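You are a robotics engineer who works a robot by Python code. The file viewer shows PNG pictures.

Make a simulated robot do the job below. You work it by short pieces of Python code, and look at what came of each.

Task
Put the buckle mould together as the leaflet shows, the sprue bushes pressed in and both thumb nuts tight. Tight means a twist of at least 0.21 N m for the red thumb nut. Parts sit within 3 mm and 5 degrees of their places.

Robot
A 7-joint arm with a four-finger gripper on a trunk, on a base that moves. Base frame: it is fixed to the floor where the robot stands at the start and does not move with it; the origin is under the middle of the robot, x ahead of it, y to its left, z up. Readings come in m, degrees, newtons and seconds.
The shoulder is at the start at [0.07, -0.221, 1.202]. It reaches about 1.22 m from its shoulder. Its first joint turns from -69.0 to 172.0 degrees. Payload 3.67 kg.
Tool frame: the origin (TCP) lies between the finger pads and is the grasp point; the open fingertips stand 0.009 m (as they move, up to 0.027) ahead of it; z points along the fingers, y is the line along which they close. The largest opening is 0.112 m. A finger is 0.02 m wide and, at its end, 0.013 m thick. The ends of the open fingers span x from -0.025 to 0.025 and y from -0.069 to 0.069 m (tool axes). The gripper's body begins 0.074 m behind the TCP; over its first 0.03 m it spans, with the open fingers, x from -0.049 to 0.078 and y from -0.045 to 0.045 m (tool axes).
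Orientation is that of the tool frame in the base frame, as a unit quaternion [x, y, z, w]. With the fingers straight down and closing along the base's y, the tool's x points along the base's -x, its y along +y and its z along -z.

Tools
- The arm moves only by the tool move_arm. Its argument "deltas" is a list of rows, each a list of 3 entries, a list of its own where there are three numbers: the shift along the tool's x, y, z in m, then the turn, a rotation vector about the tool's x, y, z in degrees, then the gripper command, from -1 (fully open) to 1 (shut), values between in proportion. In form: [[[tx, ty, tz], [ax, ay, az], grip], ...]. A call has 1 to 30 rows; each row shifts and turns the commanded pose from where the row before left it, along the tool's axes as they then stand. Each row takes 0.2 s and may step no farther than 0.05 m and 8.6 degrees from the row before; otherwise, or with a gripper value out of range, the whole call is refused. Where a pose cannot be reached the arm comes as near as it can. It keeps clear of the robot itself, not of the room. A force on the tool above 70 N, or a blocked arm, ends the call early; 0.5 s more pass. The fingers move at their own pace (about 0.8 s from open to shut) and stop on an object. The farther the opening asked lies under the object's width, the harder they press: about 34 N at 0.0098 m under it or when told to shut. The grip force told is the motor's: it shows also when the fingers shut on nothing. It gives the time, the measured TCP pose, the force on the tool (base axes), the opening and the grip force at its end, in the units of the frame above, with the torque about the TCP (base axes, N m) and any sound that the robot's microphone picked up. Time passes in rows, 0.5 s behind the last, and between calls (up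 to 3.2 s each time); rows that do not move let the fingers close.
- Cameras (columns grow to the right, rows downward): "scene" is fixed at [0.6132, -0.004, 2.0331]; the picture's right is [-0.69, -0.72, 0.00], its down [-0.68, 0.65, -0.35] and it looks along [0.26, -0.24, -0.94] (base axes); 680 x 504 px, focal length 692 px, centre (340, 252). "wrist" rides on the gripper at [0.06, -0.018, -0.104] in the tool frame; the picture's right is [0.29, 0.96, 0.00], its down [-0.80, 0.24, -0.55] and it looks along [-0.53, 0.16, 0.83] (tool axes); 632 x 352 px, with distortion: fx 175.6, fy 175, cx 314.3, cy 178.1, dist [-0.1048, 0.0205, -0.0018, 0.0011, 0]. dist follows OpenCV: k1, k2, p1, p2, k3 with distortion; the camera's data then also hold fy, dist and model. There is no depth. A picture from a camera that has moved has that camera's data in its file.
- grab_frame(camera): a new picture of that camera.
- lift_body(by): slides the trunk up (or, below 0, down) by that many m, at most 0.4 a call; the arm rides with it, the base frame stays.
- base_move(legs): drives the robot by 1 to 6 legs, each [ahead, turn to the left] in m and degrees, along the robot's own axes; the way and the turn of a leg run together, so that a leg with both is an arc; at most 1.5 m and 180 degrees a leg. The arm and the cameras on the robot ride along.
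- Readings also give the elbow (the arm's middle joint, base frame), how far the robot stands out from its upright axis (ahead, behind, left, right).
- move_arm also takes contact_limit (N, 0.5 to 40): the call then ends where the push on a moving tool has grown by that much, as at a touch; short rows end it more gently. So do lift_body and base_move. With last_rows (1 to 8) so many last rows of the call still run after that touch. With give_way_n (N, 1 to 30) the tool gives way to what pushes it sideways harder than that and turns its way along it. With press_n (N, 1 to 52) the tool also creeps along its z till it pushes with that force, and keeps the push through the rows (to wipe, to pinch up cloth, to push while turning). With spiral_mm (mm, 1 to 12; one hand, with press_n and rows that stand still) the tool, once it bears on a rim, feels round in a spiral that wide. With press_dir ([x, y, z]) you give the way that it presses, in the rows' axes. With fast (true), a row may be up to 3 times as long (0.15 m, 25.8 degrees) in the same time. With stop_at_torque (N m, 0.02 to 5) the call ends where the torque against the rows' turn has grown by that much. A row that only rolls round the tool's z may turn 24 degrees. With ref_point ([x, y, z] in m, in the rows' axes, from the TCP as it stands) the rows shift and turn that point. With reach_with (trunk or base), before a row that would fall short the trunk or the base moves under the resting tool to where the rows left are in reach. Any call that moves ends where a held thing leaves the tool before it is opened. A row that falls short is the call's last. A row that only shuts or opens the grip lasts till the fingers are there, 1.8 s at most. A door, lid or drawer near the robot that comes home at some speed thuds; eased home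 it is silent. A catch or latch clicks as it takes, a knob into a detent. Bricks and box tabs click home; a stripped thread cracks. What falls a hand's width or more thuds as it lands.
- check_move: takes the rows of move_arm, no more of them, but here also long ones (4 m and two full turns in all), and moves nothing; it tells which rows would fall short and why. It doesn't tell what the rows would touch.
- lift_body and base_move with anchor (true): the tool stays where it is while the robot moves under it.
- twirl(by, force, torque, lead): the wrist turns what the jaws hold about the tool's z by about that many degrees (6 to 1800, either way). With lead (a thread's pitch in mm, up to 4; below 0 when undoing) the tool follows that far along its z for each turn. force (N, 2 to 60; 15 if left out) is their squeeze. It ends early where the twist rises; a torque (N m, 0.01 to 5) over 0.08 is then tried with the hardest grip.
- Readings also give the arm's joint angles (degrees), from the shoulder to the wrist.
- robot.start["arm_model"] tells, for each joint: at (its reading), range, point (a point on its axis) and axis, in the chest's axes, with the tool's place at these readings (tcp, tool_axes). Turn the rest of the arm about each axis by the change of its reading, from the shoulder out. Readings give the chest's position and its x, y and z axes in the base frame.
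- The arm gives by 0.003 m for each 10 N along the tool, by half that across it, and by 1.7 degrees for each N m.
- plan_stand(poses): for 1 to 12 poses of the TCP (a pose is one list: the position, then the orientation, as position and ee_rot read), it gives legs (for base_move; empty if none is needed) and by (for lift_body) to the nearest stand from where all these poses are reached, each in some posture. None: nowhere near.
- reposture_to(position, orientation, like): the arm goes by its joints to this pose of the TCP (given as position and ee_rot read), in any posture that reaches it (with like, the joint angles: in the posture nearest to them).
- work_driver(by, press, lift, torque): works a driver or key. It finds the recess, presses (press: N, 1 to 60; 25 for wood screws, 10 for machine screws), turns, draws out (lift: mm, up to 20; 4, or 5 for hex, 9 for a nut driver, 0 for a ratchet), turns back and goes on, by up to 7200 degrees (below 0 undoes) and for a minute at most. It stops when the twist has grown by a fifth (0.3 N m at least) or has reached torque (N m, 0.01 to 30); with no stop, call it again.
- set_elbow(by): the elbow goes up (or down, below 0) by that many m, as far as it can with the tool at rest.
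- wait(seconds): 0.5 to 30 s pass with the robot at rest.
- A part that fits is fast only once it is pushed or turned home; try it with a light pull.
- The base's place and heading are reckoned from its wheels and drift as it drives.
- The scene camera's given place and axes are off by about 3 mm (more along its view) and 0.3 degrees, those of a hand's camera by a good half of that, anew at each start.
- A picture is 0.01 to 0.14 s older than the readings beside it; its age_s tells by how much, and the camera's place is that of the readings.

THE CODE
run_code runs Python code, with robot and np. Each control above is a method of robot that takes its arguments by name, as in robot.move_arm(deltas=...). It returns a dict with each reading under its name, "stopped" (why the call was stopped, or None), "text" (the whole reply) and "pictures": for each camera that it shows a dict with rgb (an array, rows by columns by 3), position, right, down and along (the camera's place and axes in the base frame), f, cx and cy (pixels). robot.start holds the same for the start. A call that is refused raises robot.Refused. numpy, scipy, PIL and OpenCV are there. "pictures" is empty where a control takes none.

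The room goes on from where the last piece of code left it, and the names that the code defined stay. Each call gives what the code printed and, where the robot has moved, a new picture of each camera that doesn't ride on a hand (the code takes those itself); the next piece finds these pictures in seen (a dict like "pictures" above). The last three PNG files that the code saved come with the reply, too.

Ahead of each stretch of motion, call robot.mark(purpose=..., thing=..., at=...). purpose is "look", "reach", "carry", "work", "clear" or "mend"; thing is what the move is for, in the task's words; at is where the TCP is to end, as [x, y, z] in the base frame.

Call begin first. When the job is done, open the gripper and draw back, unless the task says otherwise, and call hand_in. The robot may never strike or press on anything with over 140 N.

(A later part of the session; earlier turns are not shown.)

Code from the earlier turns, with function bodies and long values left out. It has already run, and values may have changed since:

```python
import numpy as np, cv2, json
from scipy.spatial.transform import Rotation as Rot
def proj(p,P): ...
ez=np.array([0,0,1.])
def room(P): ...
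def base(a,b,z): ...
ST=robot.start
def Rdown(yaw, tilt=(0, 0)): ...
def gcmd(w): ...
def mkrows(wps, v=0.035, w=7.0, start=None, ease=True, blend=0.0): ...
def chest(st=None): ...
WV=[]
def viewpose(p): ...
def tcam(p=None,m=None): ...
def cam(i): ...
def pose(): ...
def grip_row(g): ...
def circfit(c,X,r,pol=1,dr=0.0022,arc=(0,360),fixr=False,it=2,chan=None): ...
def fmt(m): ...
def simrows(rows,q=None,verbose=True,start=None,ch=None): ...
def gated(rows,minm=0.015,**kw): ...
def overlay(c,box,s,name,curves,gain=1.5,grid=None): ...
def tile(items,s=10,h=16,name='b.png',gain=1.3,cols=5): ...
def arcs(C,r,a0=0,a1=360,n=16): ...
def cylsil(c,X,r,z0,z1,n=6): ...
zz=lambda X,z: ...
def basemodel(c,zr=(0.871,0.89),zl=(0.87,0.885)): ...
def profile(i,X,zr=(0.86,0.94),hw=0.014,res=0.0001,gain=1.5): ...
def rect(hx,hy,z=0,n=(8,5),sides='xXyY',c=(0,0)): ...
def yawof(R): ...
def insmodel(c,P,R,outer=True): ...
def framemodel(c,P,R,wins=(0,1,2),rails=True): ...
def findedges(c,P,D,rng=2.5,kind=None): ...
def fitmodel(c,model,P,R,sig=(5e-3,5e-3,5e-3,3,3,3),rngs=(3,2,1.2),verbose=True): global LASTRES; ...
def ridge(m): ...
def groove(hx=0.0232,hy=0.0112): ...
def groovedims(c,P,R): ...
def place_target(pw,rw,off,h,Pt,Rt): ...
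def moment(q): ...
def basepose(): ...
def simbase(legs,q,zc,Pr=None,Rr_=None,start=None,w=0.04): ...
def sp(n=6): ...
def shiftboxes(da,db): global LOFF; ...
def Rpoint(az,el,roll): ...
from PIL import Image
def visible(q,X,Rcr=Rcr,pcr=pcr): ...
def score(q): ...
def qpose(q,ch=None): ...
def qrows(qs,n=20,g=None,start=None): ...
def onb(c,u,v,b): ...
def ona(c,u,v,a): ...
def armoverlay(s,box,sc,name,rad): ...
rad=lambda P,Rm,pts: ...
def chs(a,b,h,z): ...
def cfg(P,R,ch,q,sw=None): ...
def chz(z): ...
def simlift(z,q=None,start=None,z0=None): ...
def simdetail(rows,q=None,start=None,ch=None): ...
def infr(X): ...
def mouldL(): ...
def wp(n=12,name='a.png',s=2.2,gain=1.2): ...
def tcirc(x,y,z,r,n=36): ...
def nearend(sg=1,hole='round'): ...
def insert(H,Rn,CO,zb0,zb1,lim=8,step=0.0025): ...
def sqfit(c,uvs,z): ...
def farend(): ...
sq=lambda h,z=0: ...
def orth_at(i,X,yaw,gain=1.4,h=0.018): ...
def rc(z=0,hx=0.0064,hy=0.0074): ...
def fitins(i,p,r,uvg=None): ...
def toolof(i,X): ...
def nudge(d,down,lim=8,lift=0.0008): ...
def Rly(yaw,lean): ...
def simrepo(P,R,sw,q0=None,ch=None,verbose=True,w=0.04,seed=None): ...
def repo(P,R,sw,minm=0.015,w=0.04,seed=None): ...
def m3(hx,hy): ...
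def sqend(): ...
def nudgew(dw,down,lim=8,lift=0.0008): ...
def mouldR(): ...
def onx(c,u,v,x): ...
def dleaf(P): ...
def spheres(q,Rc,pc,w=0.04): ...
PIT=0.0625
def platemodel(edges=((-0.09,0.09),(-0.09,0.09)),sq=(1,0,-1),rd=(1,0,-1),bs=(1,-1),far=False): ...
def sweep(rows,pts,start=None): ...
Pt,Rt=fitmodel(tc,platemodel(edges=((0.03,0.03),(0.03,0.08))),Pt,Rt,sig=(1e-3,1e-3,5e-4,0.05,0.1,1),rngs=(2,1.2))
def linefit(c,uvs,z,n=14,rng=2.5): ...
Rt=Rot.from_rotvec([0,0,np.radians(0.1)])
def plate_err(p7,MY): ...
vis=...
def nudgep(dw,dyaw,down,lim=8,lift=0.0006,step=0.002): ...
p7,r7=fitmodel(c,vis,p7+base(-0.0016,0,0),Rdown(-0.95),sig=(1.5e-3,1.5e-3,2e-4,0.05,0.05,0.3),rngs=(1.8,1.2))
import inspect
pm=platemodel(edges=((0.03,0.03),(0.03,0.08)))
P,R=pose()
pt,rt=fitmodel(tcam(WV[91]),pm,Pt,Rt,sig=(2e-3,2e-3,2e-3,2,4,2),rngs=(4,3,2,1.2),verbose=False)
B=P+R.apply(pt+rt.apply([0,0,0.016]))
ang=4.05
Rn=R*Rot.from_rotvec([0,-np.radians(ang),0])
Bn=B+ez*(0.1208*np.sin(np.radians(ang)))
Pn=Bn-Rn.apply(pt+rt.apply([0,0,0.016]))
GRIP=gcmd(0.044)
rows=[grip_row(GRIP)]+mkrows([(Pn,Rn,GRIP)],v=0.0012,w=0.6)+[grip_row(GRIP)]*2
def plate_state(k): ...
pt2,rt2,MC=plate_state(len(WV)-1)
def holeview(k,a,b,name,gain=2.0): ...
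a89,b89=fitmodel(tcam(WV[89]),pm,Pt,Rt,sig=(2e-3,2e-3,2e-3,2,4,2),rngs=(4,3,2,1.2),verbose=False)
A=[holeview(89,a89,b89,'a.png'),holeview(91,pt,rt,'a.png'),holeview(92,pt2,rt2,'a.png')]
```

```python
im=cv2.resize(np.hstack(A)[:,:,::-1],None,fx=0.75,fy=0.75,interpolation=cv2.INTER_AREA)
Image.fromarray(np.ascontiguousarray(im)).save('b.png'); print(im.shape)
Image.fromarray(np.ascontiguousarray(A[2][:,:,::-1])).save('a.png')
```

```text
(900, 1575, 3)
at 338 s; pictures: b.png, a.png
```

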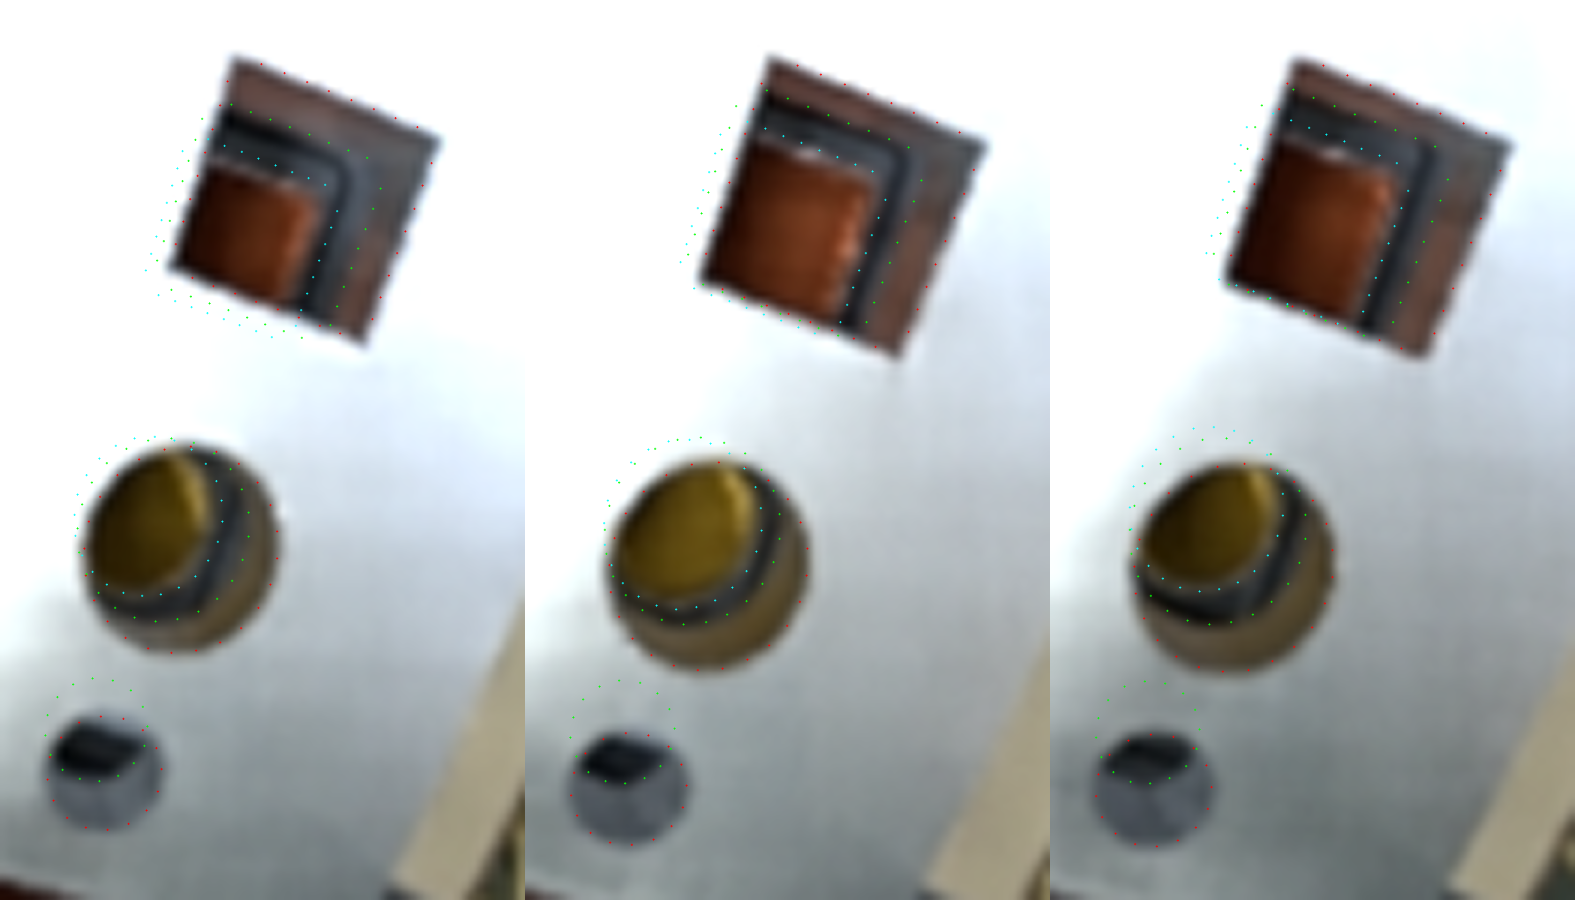

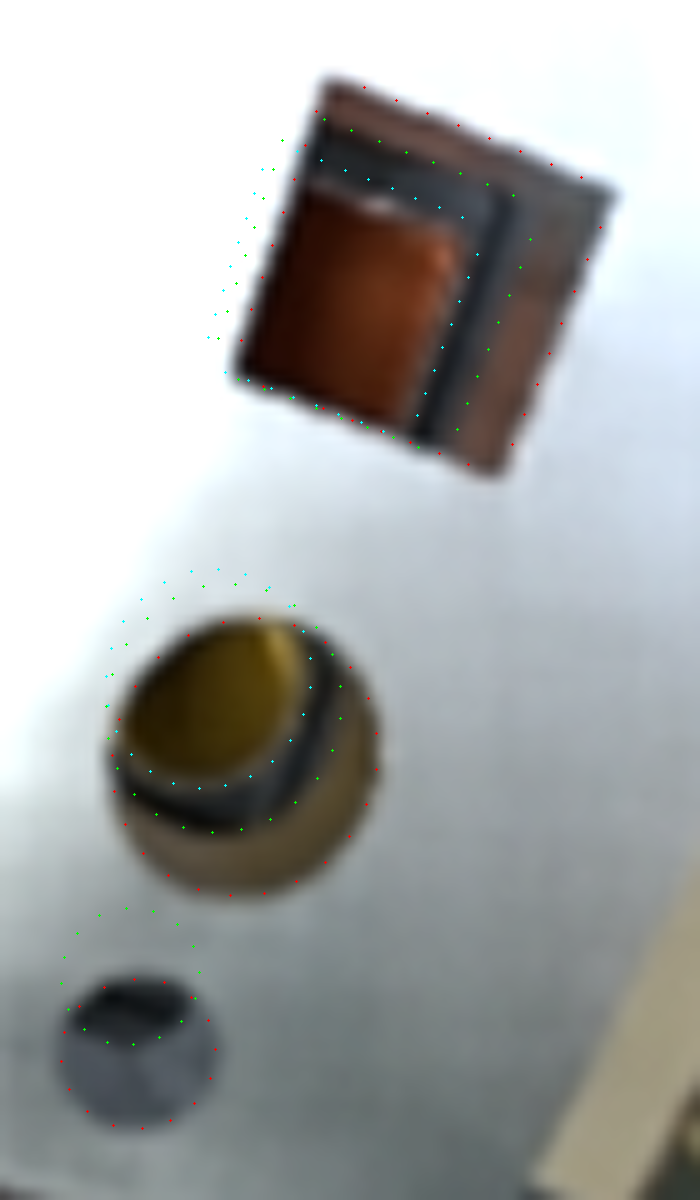

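```python
def shiftp(dw,dyaw=0,n=3,rest=3,**kw):
    P,R=pose(); d=R.inv().apply(dw)/n; rv=R.inv().apply(ez)*dyaw/n
    rows=[[[float(x) for x in d],[float(x) for x in rv],GRIP]]*n+[grip_row(GRIP)]*rest
    return gated(rows,minm=0.004,**kw)
P,R=pose()
robot.mark(purpose='carry',thing='top plate',at=[float(P[0]),float(P[1]),0.920])
r=shiftp(base(0.0009,0.0007,0),contact_limit=10)
c=wp(12,'a.png',2.0,1.2)
pt3,rt3,MC=plate_state(len(WV)-1)
holeview(len(WV)-1,pt3,rt3,'b.png');
```

```text
sim 6 rows q [156.   1.   5. 135.  -1. -19. -59.] sw 3 err 0.000 dq 0 |  | elbow [ 0.51 -0.37  1.6 ]
t 339.0 stop: None | room [ 0.6499 -0.5345  0.9438] yaw 179.2 z [ 0.072 -0.005 -0.997] F [ 0.4  1.1 -5.1] T [ 0.06  0.03 -0.26] w 0.0561 ff 33.1
   q [156.0, 1.6, 5.2, 135.3, -0.6, -18.6, -58.7] elbow [ 0.509 -0.369  1.599] chest z 1.1395
   > mean force: [-0.31, 2.03, -4.56]
   > joints allow a turn about the tool's z of: [100.0, -180.0]
   > stops so far: 6, the hardest at 111 N
view 93
fit d mm [-0.62  0.17 -0.  ] deg [-0.  0. -0.] n 17 / 18 med px 0.01
fit d mm [-0.08  0.01  0.02] deg [0.11 0.4  0.01] n 104 / 104 med px 0.15
view 93 MC [ 0.6513 -0.5338  0.8894] yaw plate 178.97 plate z [-0.0104 -0.0011 -0.9999]
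   R stud hole-stud mm [ 1.19 -0.  ] z 0.9149
   R copper hole-stud mm [ 1.19 -0.07] z 0.9144
   mid hole-stud mm [ 1.18 -0.18] z 0.9136
   L stud hole-stud mm [ 1.17 -0.35] z 0.9124
at 339 s; pictures: scene, a.png, b.png
```

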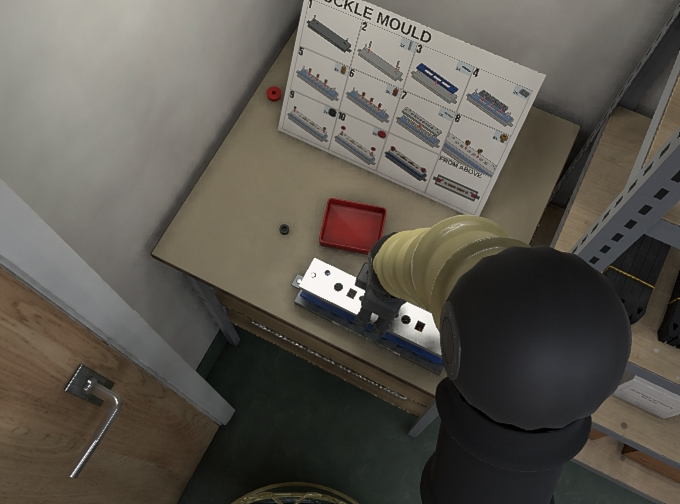

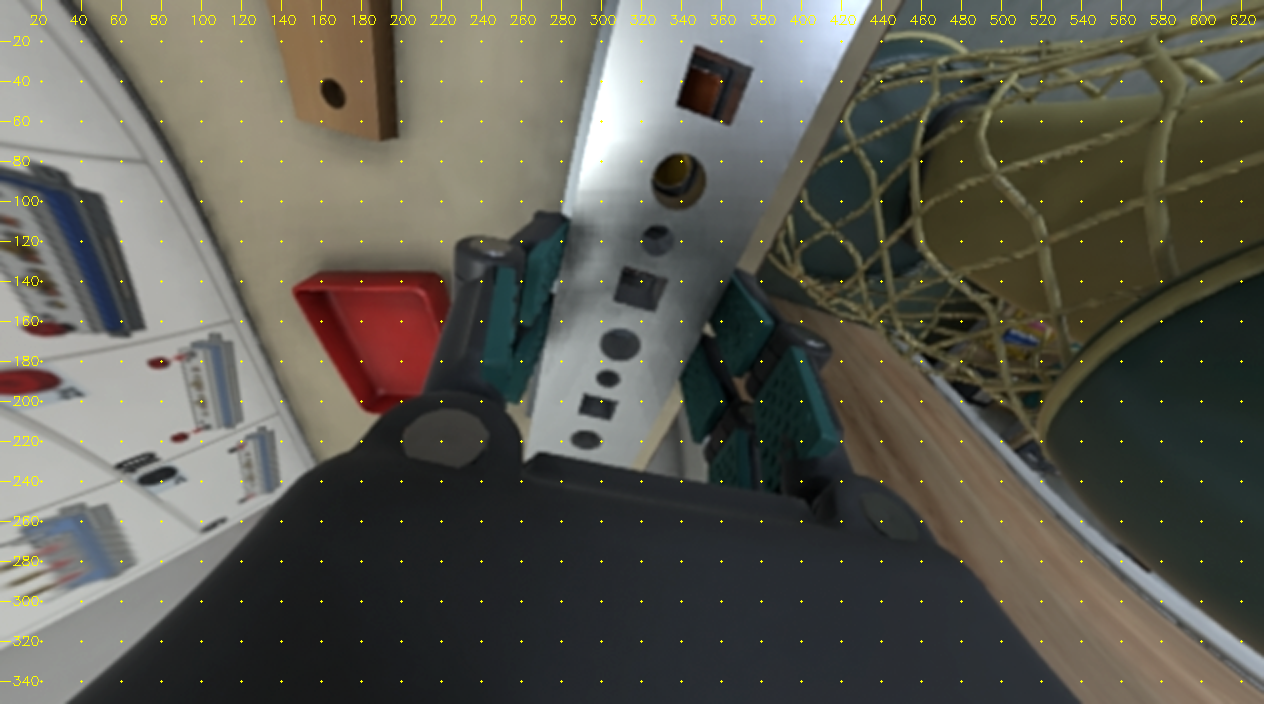

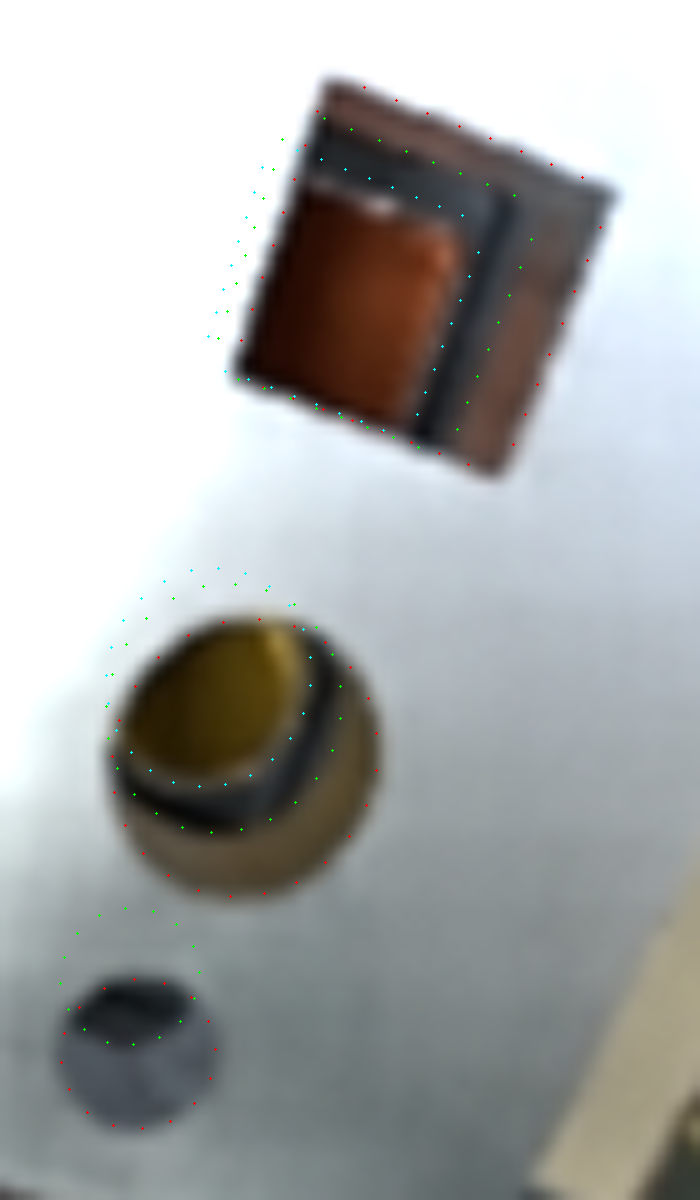

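```python
for k in range(83,len(WV)):
    st=WV[k]['st']; print(k,room(np.array(st['position'])).round(4),'F',room(np.array(st['force'])).round(1),'T',room(np.array(st['ft_torque'])).round(2),st['gripper_width'])
```

```text
83 [ 0.5856 -0.5442  0.9905] F [-0.7  0.2  0.7] T [-0.    0.02 -0.01] 0.0665
84 [ 0.4952 -0.8948  0.9147] F [-0.  -0.1 -0.1] T [ 0.01  0.01 -0.01] 0.0665
85 [ 0.5088 -0.8947  0.878 ] F [-1.4 -0.1  0. ] T [-0.36  0.   -0.06] 0.0561
86 [ 0.5014 -0.8929  0.9051] F [ 0.2 -0.6 -6.5] T [-0.02 -0.03  0.01] 0.0561
87 [ 0.6522 -0.5319  0.9726] F [-0.8 -0.  -5.8] T [ 0.03 -0.02  0.01] 0.0561
88 [ 0.6525 -0.5354  0.9608] F [ 0.5 -0.2 -5.2] T [0.   0.03 0.02] 0.0561
89 [ 0.6502 -0.5337  0.9441] F [-0.1 -0.2 -2.6] T [ 0.    0.34 -0.08] 0.0561
90 [ 0.6504 -0.5338  0.9345] F [ 0.5  0.9 -5.7] T [ 0.04  0.34 -0.16] 0.0561
91 [ 0.6504 -0.5338  0.9345] F [ 0.5  0.9 -5.7] T [ 0.04  0.34 -0.16] 0.0561
92 [ 0.65   -0.5345  0.9434] F [ 4.3  3.8 -3.9] T [ 0.14  0.42 -0.27] 0.0561
93 [ 0.6499 -0.5345  0.9438] F [ 0.4  1.1 -5.1] T [ 0.06  0.03 -0.26] 0.0561
at 339 s; pictures: none, as the robot has not moved
```

```python
SR=base(0.5317,-0.5317,0.915); SL=base(0.7733,-0.5357,0.915)
for k in range(len(WV)):
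    try: ck=cam(k)
    except Exception as e: continue
    out=[]
    for S in (SR,SL):
        uv=proj(ck,np.array([S]))[0]; d=np.linalg.norm(S-ck['position']); al=np.dot(S-ck['position'],ck['along'])
        out.append((uv.round(0),round(d,3)) if (0<uv[0]<632 and 0<uv[1]<352 and al>0.3*d and d<0.25) else None)
    if out[0] is not None or out[1] is not None: print(k,out)
```

```text
0 [(array([272.,  67.]), np.float64(0.222)), None]
5 [(array([337., 110.]), np.float64(0.131)), None]
6 [(array([343., 117.]), np.float64(0.104)), None]
9 [(array([123.,  45.]), np.float64(0.201)), None]
10 [(array([ 75., 131.]), np.float64(0.248)), (array([363.,  78.]), np.float64(0.136))]
11 [(array([ 56., 160.]), np.float64(0.247)), (array([357., 115.]), np.float64(0.119))]
12 [None, (array([346., 102.]), np.float64(0.158))]
19 [(array([289., 220.]), np.float64(0.233)), None]
20 [(array([284., 234.]), np.float64(0.216)), None]
21 [(array([284., 235.]), np.float64(0.216)), None]
22 [(array([280., 272.]), np.float64(0.192)), None]
23 [(array([288., 218.]), np.float64(0.233)), None]
24 [(array([290.,   2.]), np.float64(0.132)), None]
26 [(array([157., 120.]), np.float64(0.165)), (array([444., 194.]), np.float64(0.195))]
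27 [None, (array([200., 110.]), np.float64(0.147))]
28 [None, (array([154., 129.]), np.float64(0.113))]
29 [(array([343.,  77.]), np.float64(0.121)), None]
30 [(array([347.,  77.]), np.float64(0.112)), None]
31 [(array([345.,  80.]), np.float64(0.111)), None]
32 [(array([337.,  77.]), np.float64(0.158)), None]
43 [None, (array([335.,  68.]), np.float64(0.142))]
44 [None, (array([348.,  70.]), np.float64(0.118))]
45 [None, (array([353.,  74.]), np.float64(0.099))]
46 [None, (array([342.,  71.]), np.float64(0.142))]
49 [None, (array([347.,  63.]), np.float64(0.131))]
50 [None, (array([353.,  67.]), np.float64(0.109))]
51 [None, (array([344.,  67.]), np.float64(0.143))]
56 [(array([284., 255.]), np.float64(0.21)), None]
57 [(array([282., 267.]), np.float64(0.196)), None]
58 [(array([286., 236.]), np.float64(0.227)), None]
59 [None, (array([132., 195.]), np.float64(0.234))]
60 [None, (array([ 91., 219.]), np.float64(0.214))]
61 [(array([301., 200.]), np.float64(0.172)), None]
62 [(array([296., 217.]), np.float64(0.154)), None]
63 [(array([299., 193.]), np.float64(0.177)), None]
64 [(array([121., 131.]), np.float64(0.184)), None]
65 [(array([ 61., 145.]), np.float64(0.165)), None]
66 [(array([289., 228.]), np.float64(0.205)), None]
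67 [(array([288., 237.]), np.float64(0.2)), None]
68 [(array([286., 248.]), np.float64(0.19)), None]
69 [(array([292., 220.]), np.float64(0.213)), None]
72 [None, (array([350.,  42.]), np.float64(0.14))]
73 [None, (array([351.,  36.]), np.float64(0.125))]
74 [(array([277., 275.]), np.float64(0.246)), (array([360.,  33.]), np.float64(0.109))]
75 [None, (array([347.,  44.]), np.float64(0.151))]
78 [(array([340.,  63.]), np.float64(0.132)), None]
79 [(array([346.,  78.]), np.float64(0.111)), None]
80 [(array([346.,  82.]), np.float64(0.108)), None]
81 [(array([346.,  82.]), np.float64(0.108)), None]
82 [(array([347.,  87.]), np.float64(0.097)), None]
83 [(array([347.,  70.]), np.float64(0.174)), None]
87 [None, (array([287., 221.]), np.float64(0.239))]
88 [None, (array([288., 228.]), np.float64(0.231))]
89 [None, (array([285., 239.]), np.float64(0.222))]
90 [None, (array([284., 247.]), np.float64(0.216))]
91 [None, (array([284., 247.]), np.float64(0.216))]
92 [None, (array([286., 234.]), np.float64(0.226))]
93 [None, (array([286., 233.]), np.float64(0.226))]
at 339 s; pictures: none, as the robot has not moved
```

```python
tile([(9,SR),(26,SR),(64,SR),(65,SR),(82,SR),(27,SL),(28,SL),(26,SL),(59,SL),(74,SL)],s=6,h=26,name='a.png',gain=1.5)
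PLc=base(0.5088,-0.8947,0.864)
ims=[]
for k in range(len(WV)):
    ck=cam(k)
    for sgn in (1,-1):
        S=PLc+base(0,sgn*0.12,0); uv=proj(ck,np.array([S]))[0]; d=np.linalg.norm(S-ck['position']); al=np.dot(S-ck['position'],ck['along'])
        if 0<uv[0]<632 and 0<uv[1]<352 and al>0.3*d and d<0.33 and k<86: print(k,sgn,uv.round(0),round(d,3))
```

```text
3 1 [193.  36.] 0.233
4 1 [160.  17.] 0.185
5 1 [134. 153.] 0.296
6 1 [115. 162.] 0.281
7 1 [296. 189.] 0.247
8 1 [294. 214.] 0.213
9 1 [256. 223.] 0.312
24 1 [293. 228.] 0.278
25 1 [289. 257.] 0.25
64 1 [306. 247.] 0.293
65 1 [302. 267.] 0.277
70 1 [260. 163.] 0.205
71 1 [251. 183.] 0.173
84 -1 [299. 227.] 0.235
85 -1 [286. 249.] 0.212
at 339 s; pictures: a.png
```

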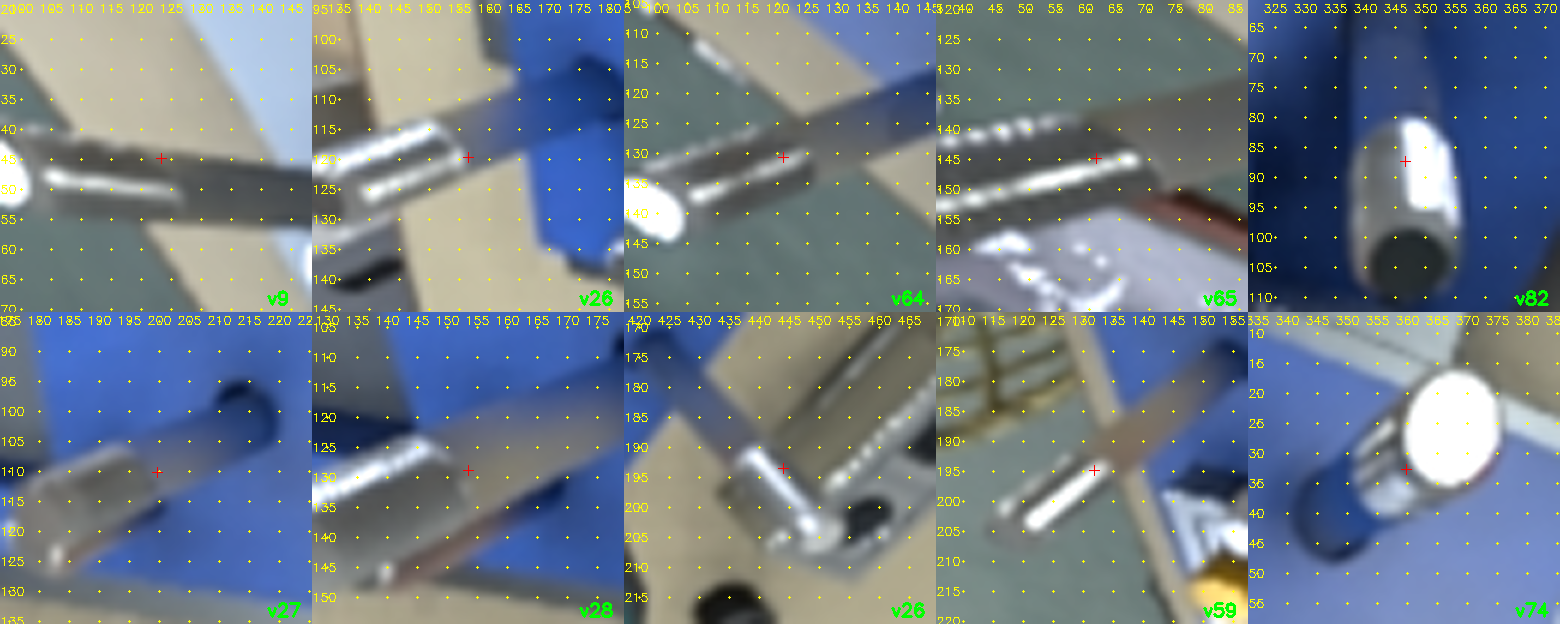

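```python
def lower(down,step=0.001,lim=3,pre=[]):
    P,R=pose(); dz=R.inv().apply(-ez); n=int(np.ceil(down/step))
    rows=pre+[[[float(x) for x in dz*down/n],[0,0,0],GRIP]]*n
    return gated(rows,minm=0.004,contact_limit=lim)
P,R=pose(); d=R.inv().apply(base(0.0001,0.0005,0))/2; rv=R.inv().apply(ez)*(-0.2)/2
r=lower(0.005,0.0007,3,pre=[[[float(x) for x in d],[float(x) for x in rv],GRIP]]*2)
c=wp(12,'a.png',2.0,1.2)
pt3,rt3,MC=plate_state(len(WV)-1)
holeview(len(WV)-1,pt3,rt3,'b.png');
```

```text
sim 10 rows q [155.   2.   5. 135.  -1. -18. -59.] sw 4 err 0.000 dq 0 |  | elbow [ 0.51 -0.37  1.6 ]
t 341.4 stop: None | room [ 0.6507 -0.533   0.9378] yaw 179.3 z [ 0.072 -0.007 -0.997] F [ 1.3 -1.  -4.8] T [-0.02 -0.    0.  ] w 0.0561 ff 34.0
   q [155.4, 1.5, 5.4, 135.4, -0.7, -17.8, -58.7] elbow [ 0.513 -0.37   1.594] chest z 1.1395
   > joints allow a turn about the tool's z of: [100.0, -180.0]
   > stops so far: 6, the hardest at 111 N
view 94
fit d mm [-0.63  0.47 -0.  ] deg [-0.  0. -0.] n 10 / 18 med px 0.10
fit d mm [-0.09  0.01  0.04] deg [-0.06  0.42 -0.  ] n 104 / 104 med px 0.11
view 94 MC [ 0.6513 -0.5341  0.8894] yaw plate 179.12 plate z [-0.0103 -0.0003 -0.9999]
   R stud hole-stud mm [3.08 0.64] z 0.9090
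   R copper hole-stud mm [3.08 0.7 ] z 0.9086
   mid hole-stud mm [3.08 0.8 ] z 0.9078
   L stud hole-stud mm [3.08 0.96] z 0.9066
at 341 s; pictures: scene, a.png, b.png
```

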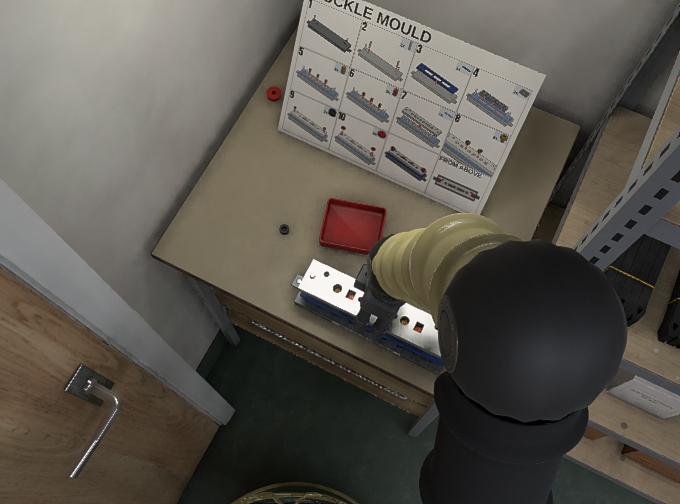

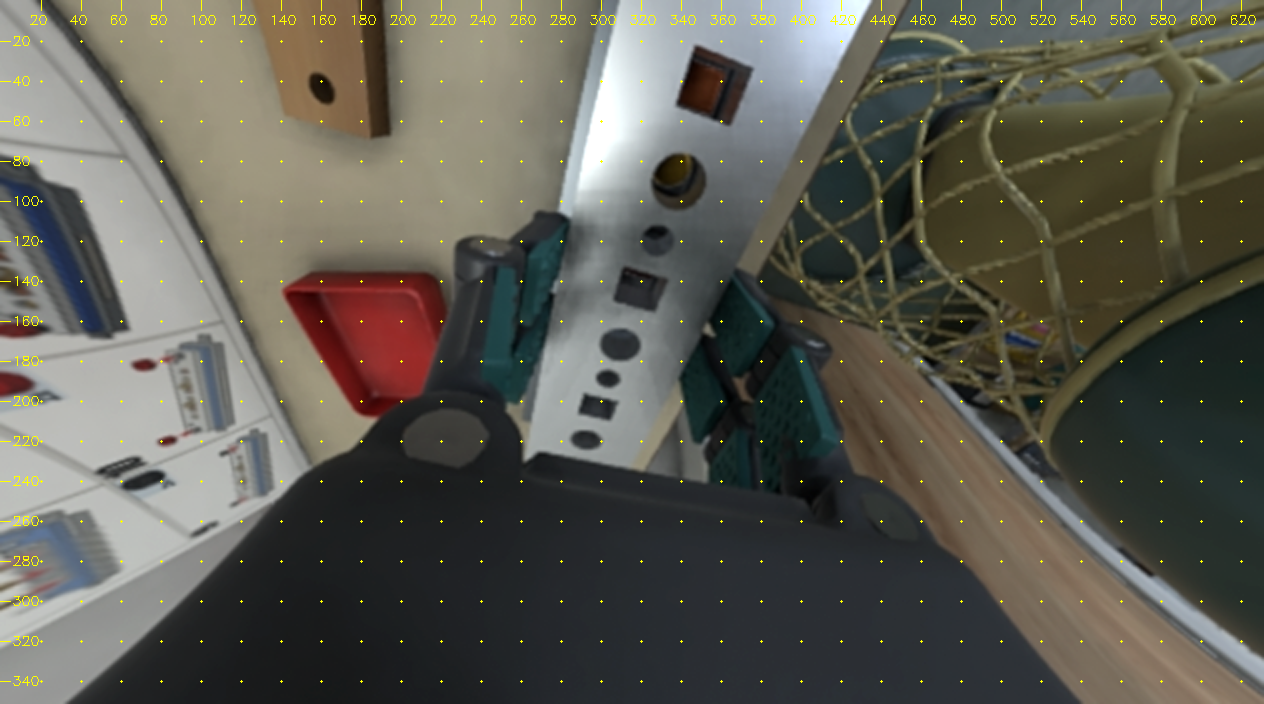

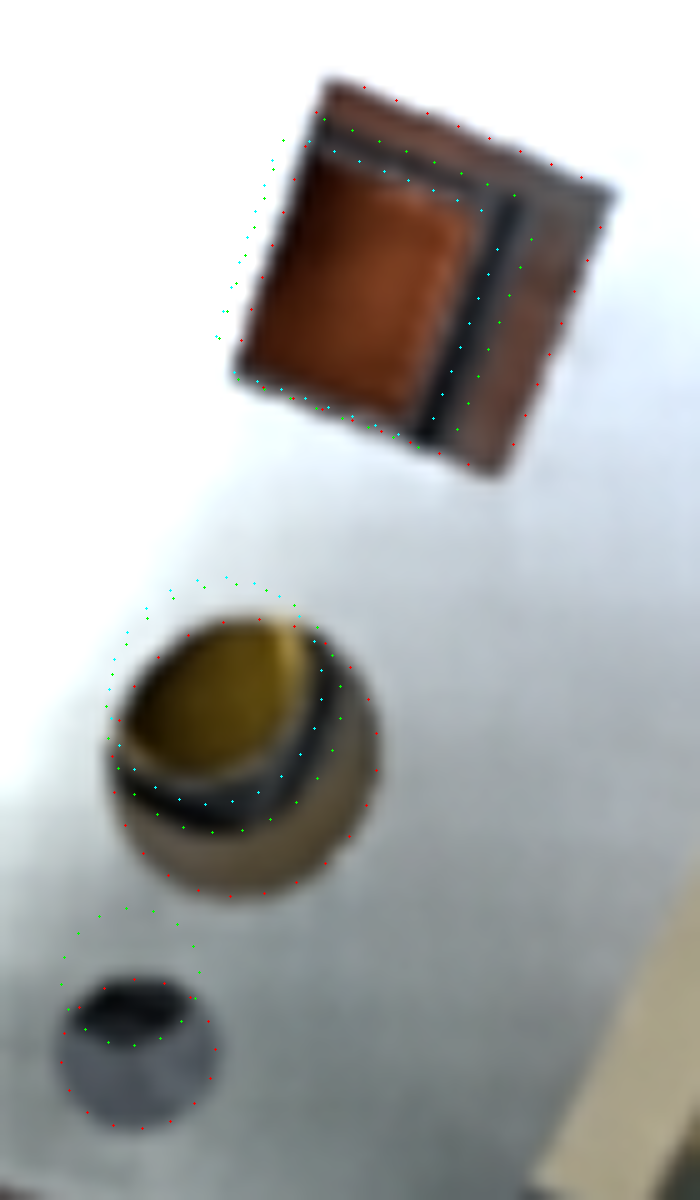

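```python
P,R=pose(); d=R.inv().apply(base(-0.0005,-0.0003,0))
r=lower(0.020,0.001,3.5,pre=[[[float(x) for x in d],[0,0,0],GRIP],grip_row(GRIP)])
c=wp(12,'a.png',2.0,1.2)
pt3,rt3,MC=plate_state(len(WV)-1)
holeview(len(WV)-1,pt3,rt3,'b.png');
```

```text
sim 22 rows q [153.   1.   5. 135.  -1. -15. -59.] sw 4 err 0.000 dq 0 |  | elbow [ 0.52 -0.39  1.58]
t 346.1 stop: stopped in row 21: the force on the tool changed by as much as was asked; the commanded pose now lies on the row's line, as far along as the tool got | room [ 0.6496 -0.5332  0.9214] yaw 179.4 z [ 0.072 -0.007 -0.997] F [-0.2  0.3 -5.6] T [ 0.    0.   -0.03] w 0.0561 ff 33.7
   q [153.1, 1.5, 5.2, 135.4, -1.0, -15.5, -58.7] elbow [ 0.52  -0.389  1.586] chest z 1.1395
   > joints allow a turn about the tool's z of: [110.0, -180.0]
   > stops so far: 6, the hardest at 111 N
   > stopped in row 21: the force on the tool changed by as much as was asked; the commanded pose now lies on the row's line, as far along as the tool got
view 95
fit d mm [ 0.68 -1.48 -0.  ] deg [ 0. -0.  0.] n 12 / 18 med px 0.19
fit d mm [-0.07 -0.    0.08] deg [-0.19  0.37 -0.02] n 104 / 104 med px 0.19
view 95 MC [ 0.6527 -0.5321  0.8894] yaw plate 179.22 plate z [-0.0096  0.0029 -0.9999]
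   R stud hole-stud mm [ 0.46 -1.26] z 0.8924
   R copper hole-stud mm [ 0.46 -1.12] z 0.8919
   mid hole-stud mm [ 0.46 -0.9 ] z 0.8912
   L stud hole-stud mm [ 0.46 -0.54] z 0.8901
at 346 s; pictures: scene, a.png, b.png
```

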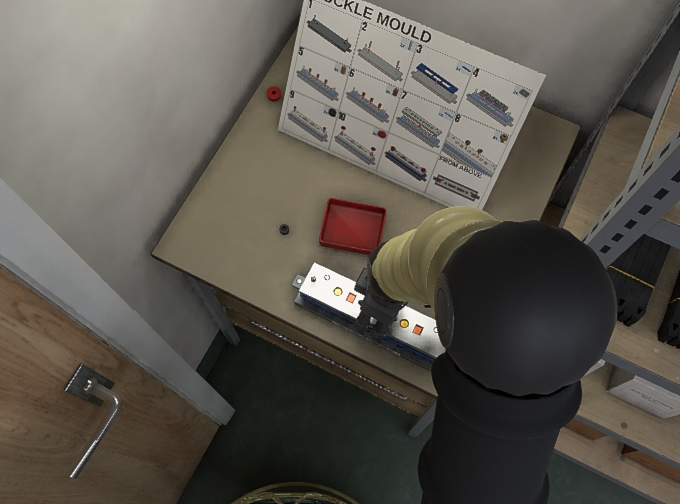

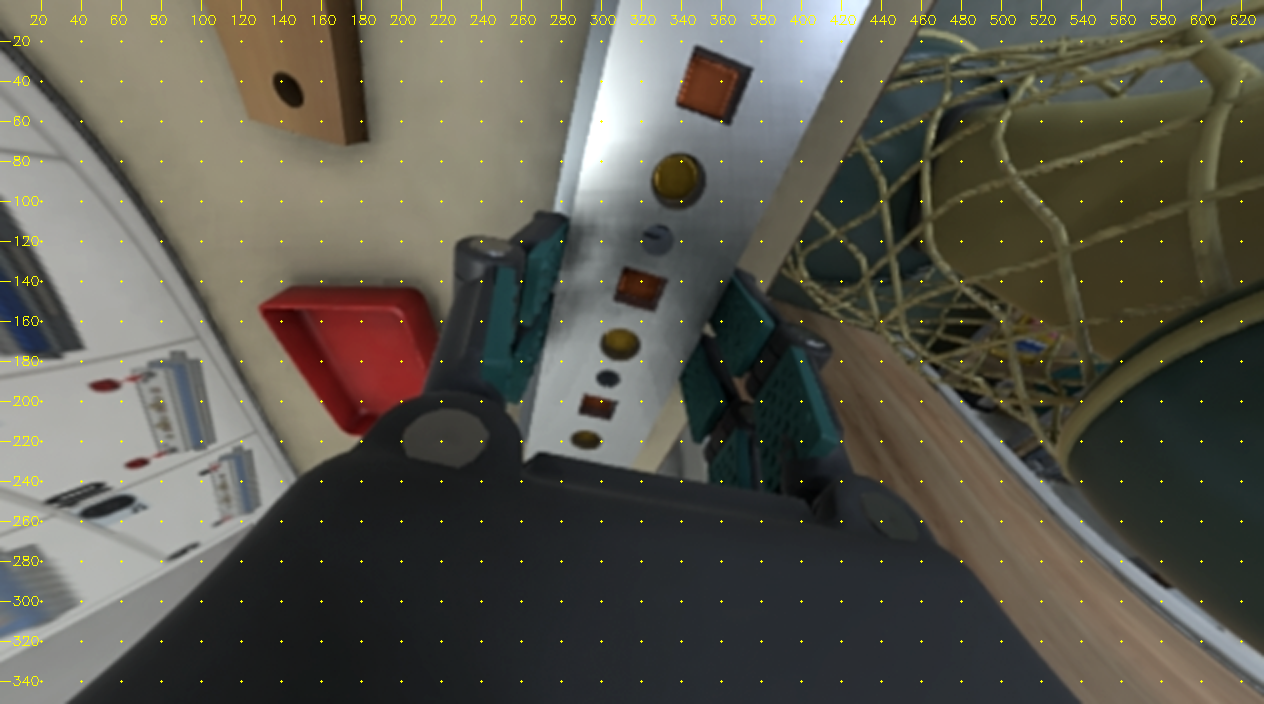

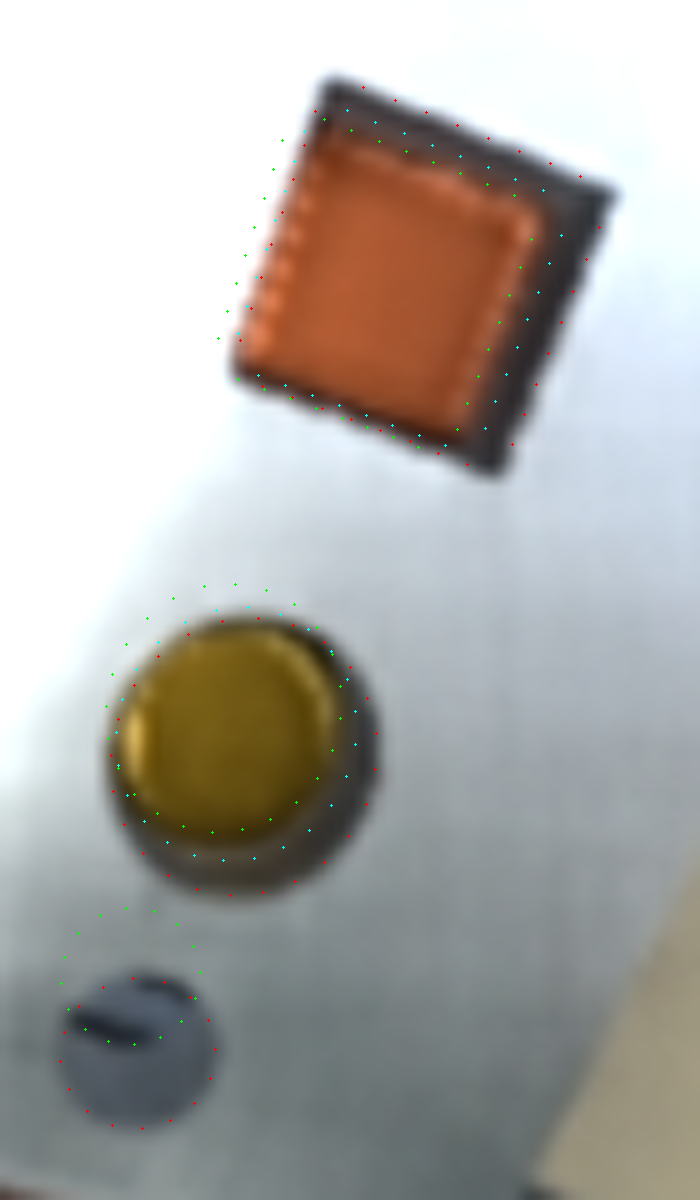

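```python
r=lower(0.004,0.001,12)
BR=base(0.500,-0.680,0.8745); BL=base(0.540,-0.681,0.8745)
L=[]
for k in range(len(WV)):
    ck=cam(k); uv=proj(ck,np.array([BL]))[0]; d=np.linalg.norm(BL-ck['position']); al=np.dot(BL-ck['position'],ck['along'])
    if 10<uv[0]<622 and 10<uv[1]<342 and al>0.3*d and d<0.24: L.append(k); print(k,uv.round(0),round(d,3),room(ck['position']).round(3))
```

```text
sim 4 rows q [153.   1.   5. 135.  -1. -15. -59.] sw 4 err 0.000 dq 0 |  | elbow [ 0.52 -0.39  1.58]
t 347.1 stop: None | room [ 0.6493 -0.533   0.9211] yaw 179.4 z [ 0.074 -0.005 -0.997] F [-1.8 -1.3  1.9] T [ 0.08 -0.19  0.08] w 0.0561 ff 33.9
   q [153.0, 1.7, 5.2, 135.4, -1.1, -15.5, -58.7] elbow [ 0.515 -0.39   1.586] chest z 1.1391
   > joints allow a turn about the tool's z of: [110.0, -180.0]
   > stops so far: 6, the hardest at 111 N
3 [295.  40.] 0.191 [ 0.564 -0.669  1.064]
4 [303.  21.] 0.14 [ 0.566 -0.68   1.012]
5 [202. 156.] 0.224 [ 0.501 -0.538  1.042]
6 [189. 167.] 0.204 [ 0.502 -0.538  1.015]
7 [290. 120.] 0.193 [ 0.579 -0.641  1.059]
8 [285. 137.] 0.149 [ 0.58  -0.64   1.012]
24 [312. 182.] 0.204 [ 0.545 -0.565  1.042]
25 [311. 212.] 0.167 [ 0.545 -0.563  0.993]
29 [148.  35.] 0.207 [ 0.53  -0.55   1.035]
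30 [138.  32.] 0.199 [ 0.531 -0.551  1.025]
31 [136.  32.] 0.199 [ 0.529 -0.55   1.025]
32 [182.  44.] 0.237 [ 0.528 -0.55   1.072]
64 [278. 209.] 0.218 [ 0.665 -0.59   1.028]
65 [270. 231.] 0.197 [ 0.665 -0.587  0.995]
70 [252.  61.] 0.168 [ 0.587 -0.695  1.035]
71 [234.  61.] 0.132 [ 0.587 -0.695  0.996]
at 347 s; pictures: scene
```

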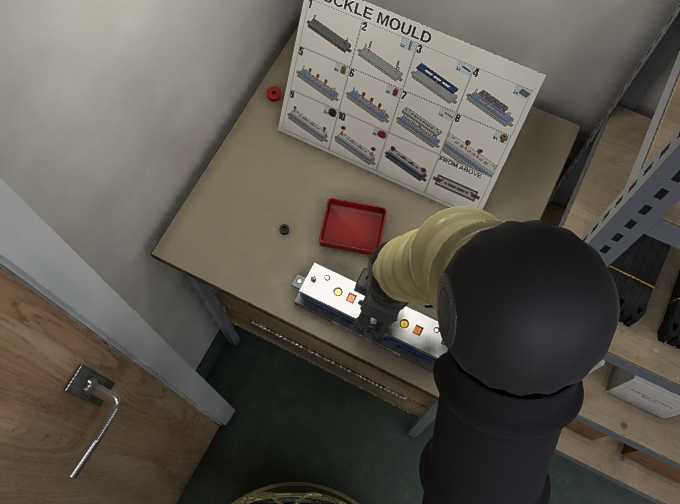

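```python
tile([(k,BL) for k in (3,4,5,6,7,8,24,25,65,70,71,31)],s=8,h=24,name='a.png',gain=1.5,cols=4)
c=wp(12,'b.png',2.0,1.2)
# best views of leaflet panel 8
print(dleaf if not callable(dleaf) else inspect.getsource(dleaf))
```

```text
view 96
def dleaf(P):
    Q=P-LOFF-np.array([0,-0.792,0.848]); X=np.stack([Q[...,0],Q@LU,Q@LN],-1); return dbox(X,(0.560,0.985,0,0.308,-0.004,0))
at 347 s; pictures: a.png, b.png
```

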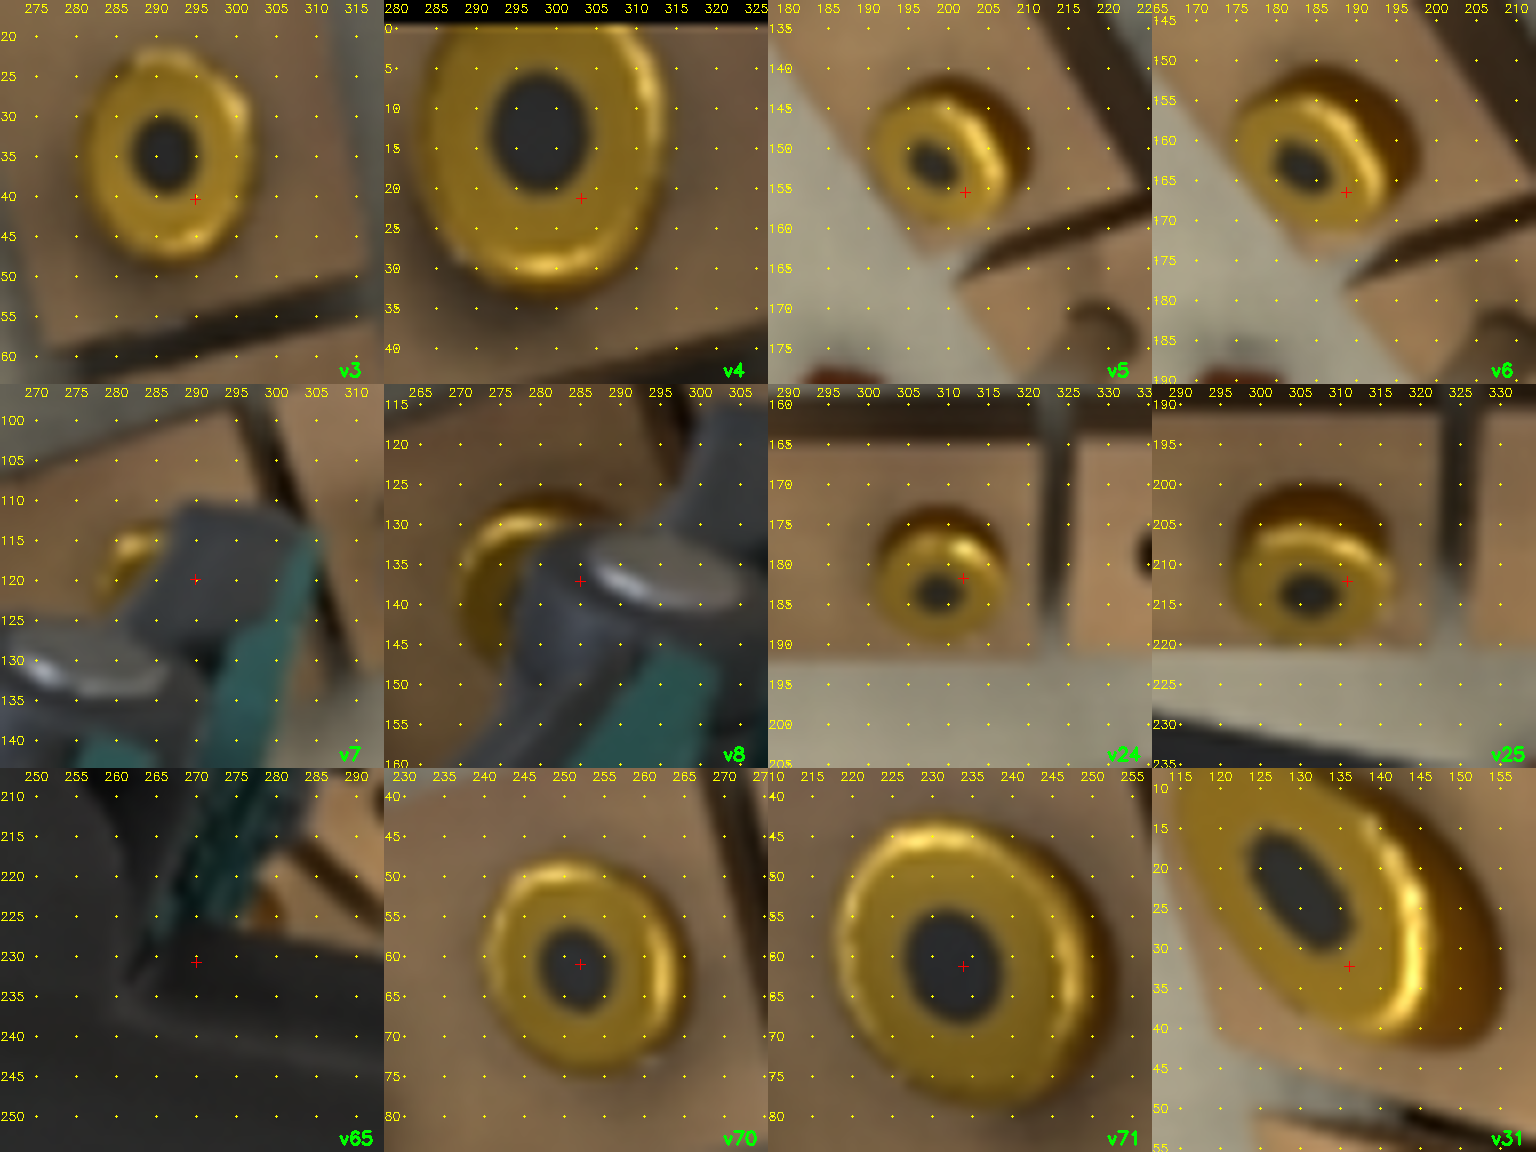

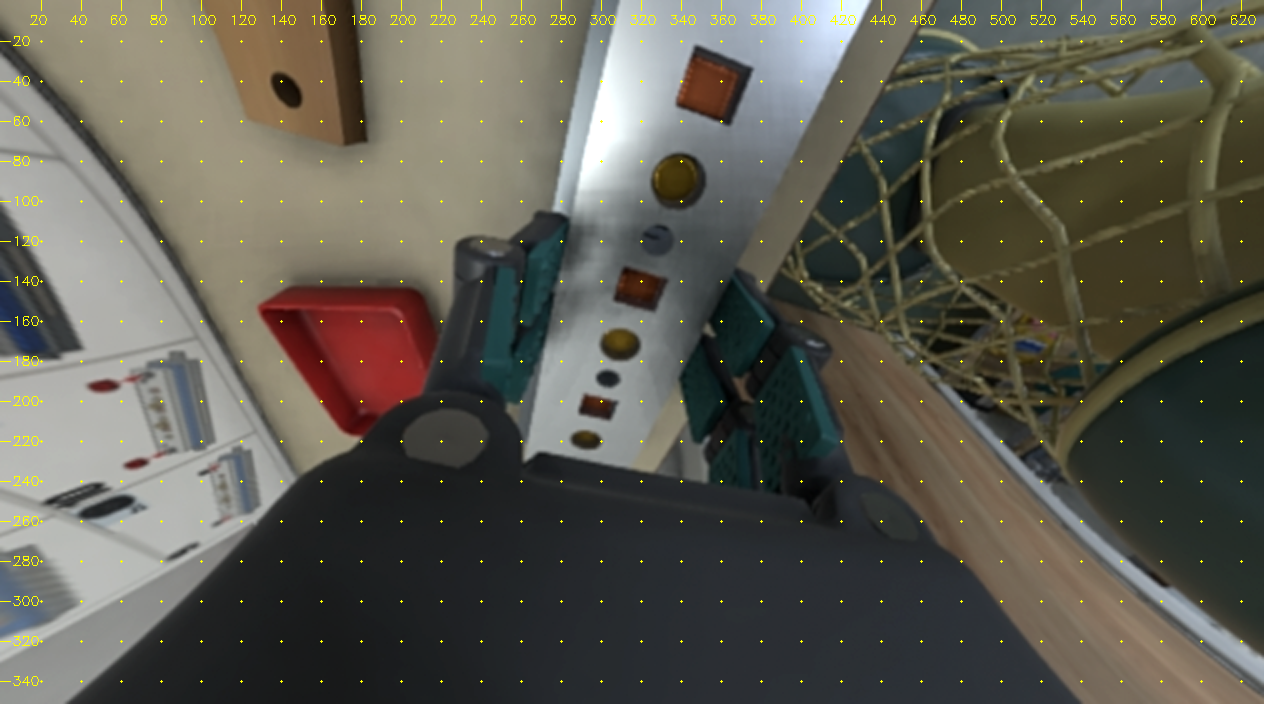

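```python
for k in (70,71,83,84):
    for nm,B_ in (('R',BR),('L',BL)):
        ck=cam(k); uv=proj(ck,np.array([B_]))[0]
        if not(5<uv[0]<627 and 5<uv[1]<347): continue
        X,r_,e=circfit(ck,B_,0.0037,pol=1,dr=0.003,it=3); print(k,nm,uv.round(0),room(X).round(4),round(r_,4),round(e,5))
P,R=pose()
for yaw in (180,90):
    print('yaw',yaw)
    for nm,B_ in (('L',BL),('R',BR)):
        rows=mkrows([(zz(P,0.95),None,gcmd(0.066)),(zz((P+B_)/2,0.965),Rdown((179+yaw)/2),gcmd(0.03)),(zz(B_,0.93),Rdown(yaw),None),(zz(B_,0.893),None,None)])
        simrows(rows)
        for sw in (0,-10,-20):
            q,e,M=cfg(zz(B_,0.893),Rdown(yaw),chest(),np.array(ST['joint angles']),sw); print('   ',nm,sw,q.round(),fmt(M))
```

```text
70 R [208.  74.] [ 0.4994 -0.6807  0.8745] 0.0036 2e-05
70 L [252.  61.] [ 0.5393 -0.6813  0.8745] 0.0038 1e-05
71 R [179.  78.] [ 0.4988 -0.6803  0.8745] 0.0038 0.00013
71 L [234.  61.] [ 0.5392 -0.6809  0.8745] 0.0038 0.0
83 L [198.  33.] [ 0.5403 -0.6816  0.8745] 0.0036 0.00012
yaw 180
sim 9 rows q [146.  10.  -8. 121. -10. -23. -68.] sw 4 err 0.000 dq 3 | rack 22 | elbow [ 0.46 -0.47  1.54]
    L 0 [145.   7. -10. 121.  -1. -23. -76.] rack 22
    L -10 [143.  -1. -15. 121.  24. -25. -98.] rack 22
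    L -20 [ 141.   -9.  -21.  121.   43.  -30. -114.] rack 22
sim 10 rows q [147.  13. -11. 123. -12. -23. -70.] sw 4 err 0.000 dq 3 | rack -18 | elbow [ 0.43 -0.47  1.54]
    R 0 [146.   9. -14. 123.  -1. -22. -80.] rack -18
    R -10 [ 144.    1.  -19.  123.   25.  -24. -103.] rack -18
    R -20 [ 141.   -6.  -24.  123.   44.  -29. -119.] rack -18
yaw 90
sim 16 rows q [143.  -4. -17. 121.  32. -26. -15.] sw -14 err 0.000 dq 4 |  | elbow [ 0.58 -0.44  1.53]
    L 0 [145.   7. -10. 121.   0. -23.  13.] rack 44
    L -10 [143.  -1. -15. 121.  24. -25.  -8.] 
    L -20 [141.  -9. -21. 121.  43. -30. -24.] 
sim 16 rows q [143.  -1. -20. 123.  30. -25. -17.] sw -12 err 0.000 dq 3 | rack 35 | elbow [ 0.55 -0.45  1.53]
    R 0 [146.   9. -14. 123.   1. -22.   9.] rack 15
    R -10 [144.   1. -19. 123.  25. -24. -13.] rack 35
    R -20 [141.  -7. -24. 123.  44. -29. -30.] rack 35
at 347 s; pictures: none, as the robot has not moved
```

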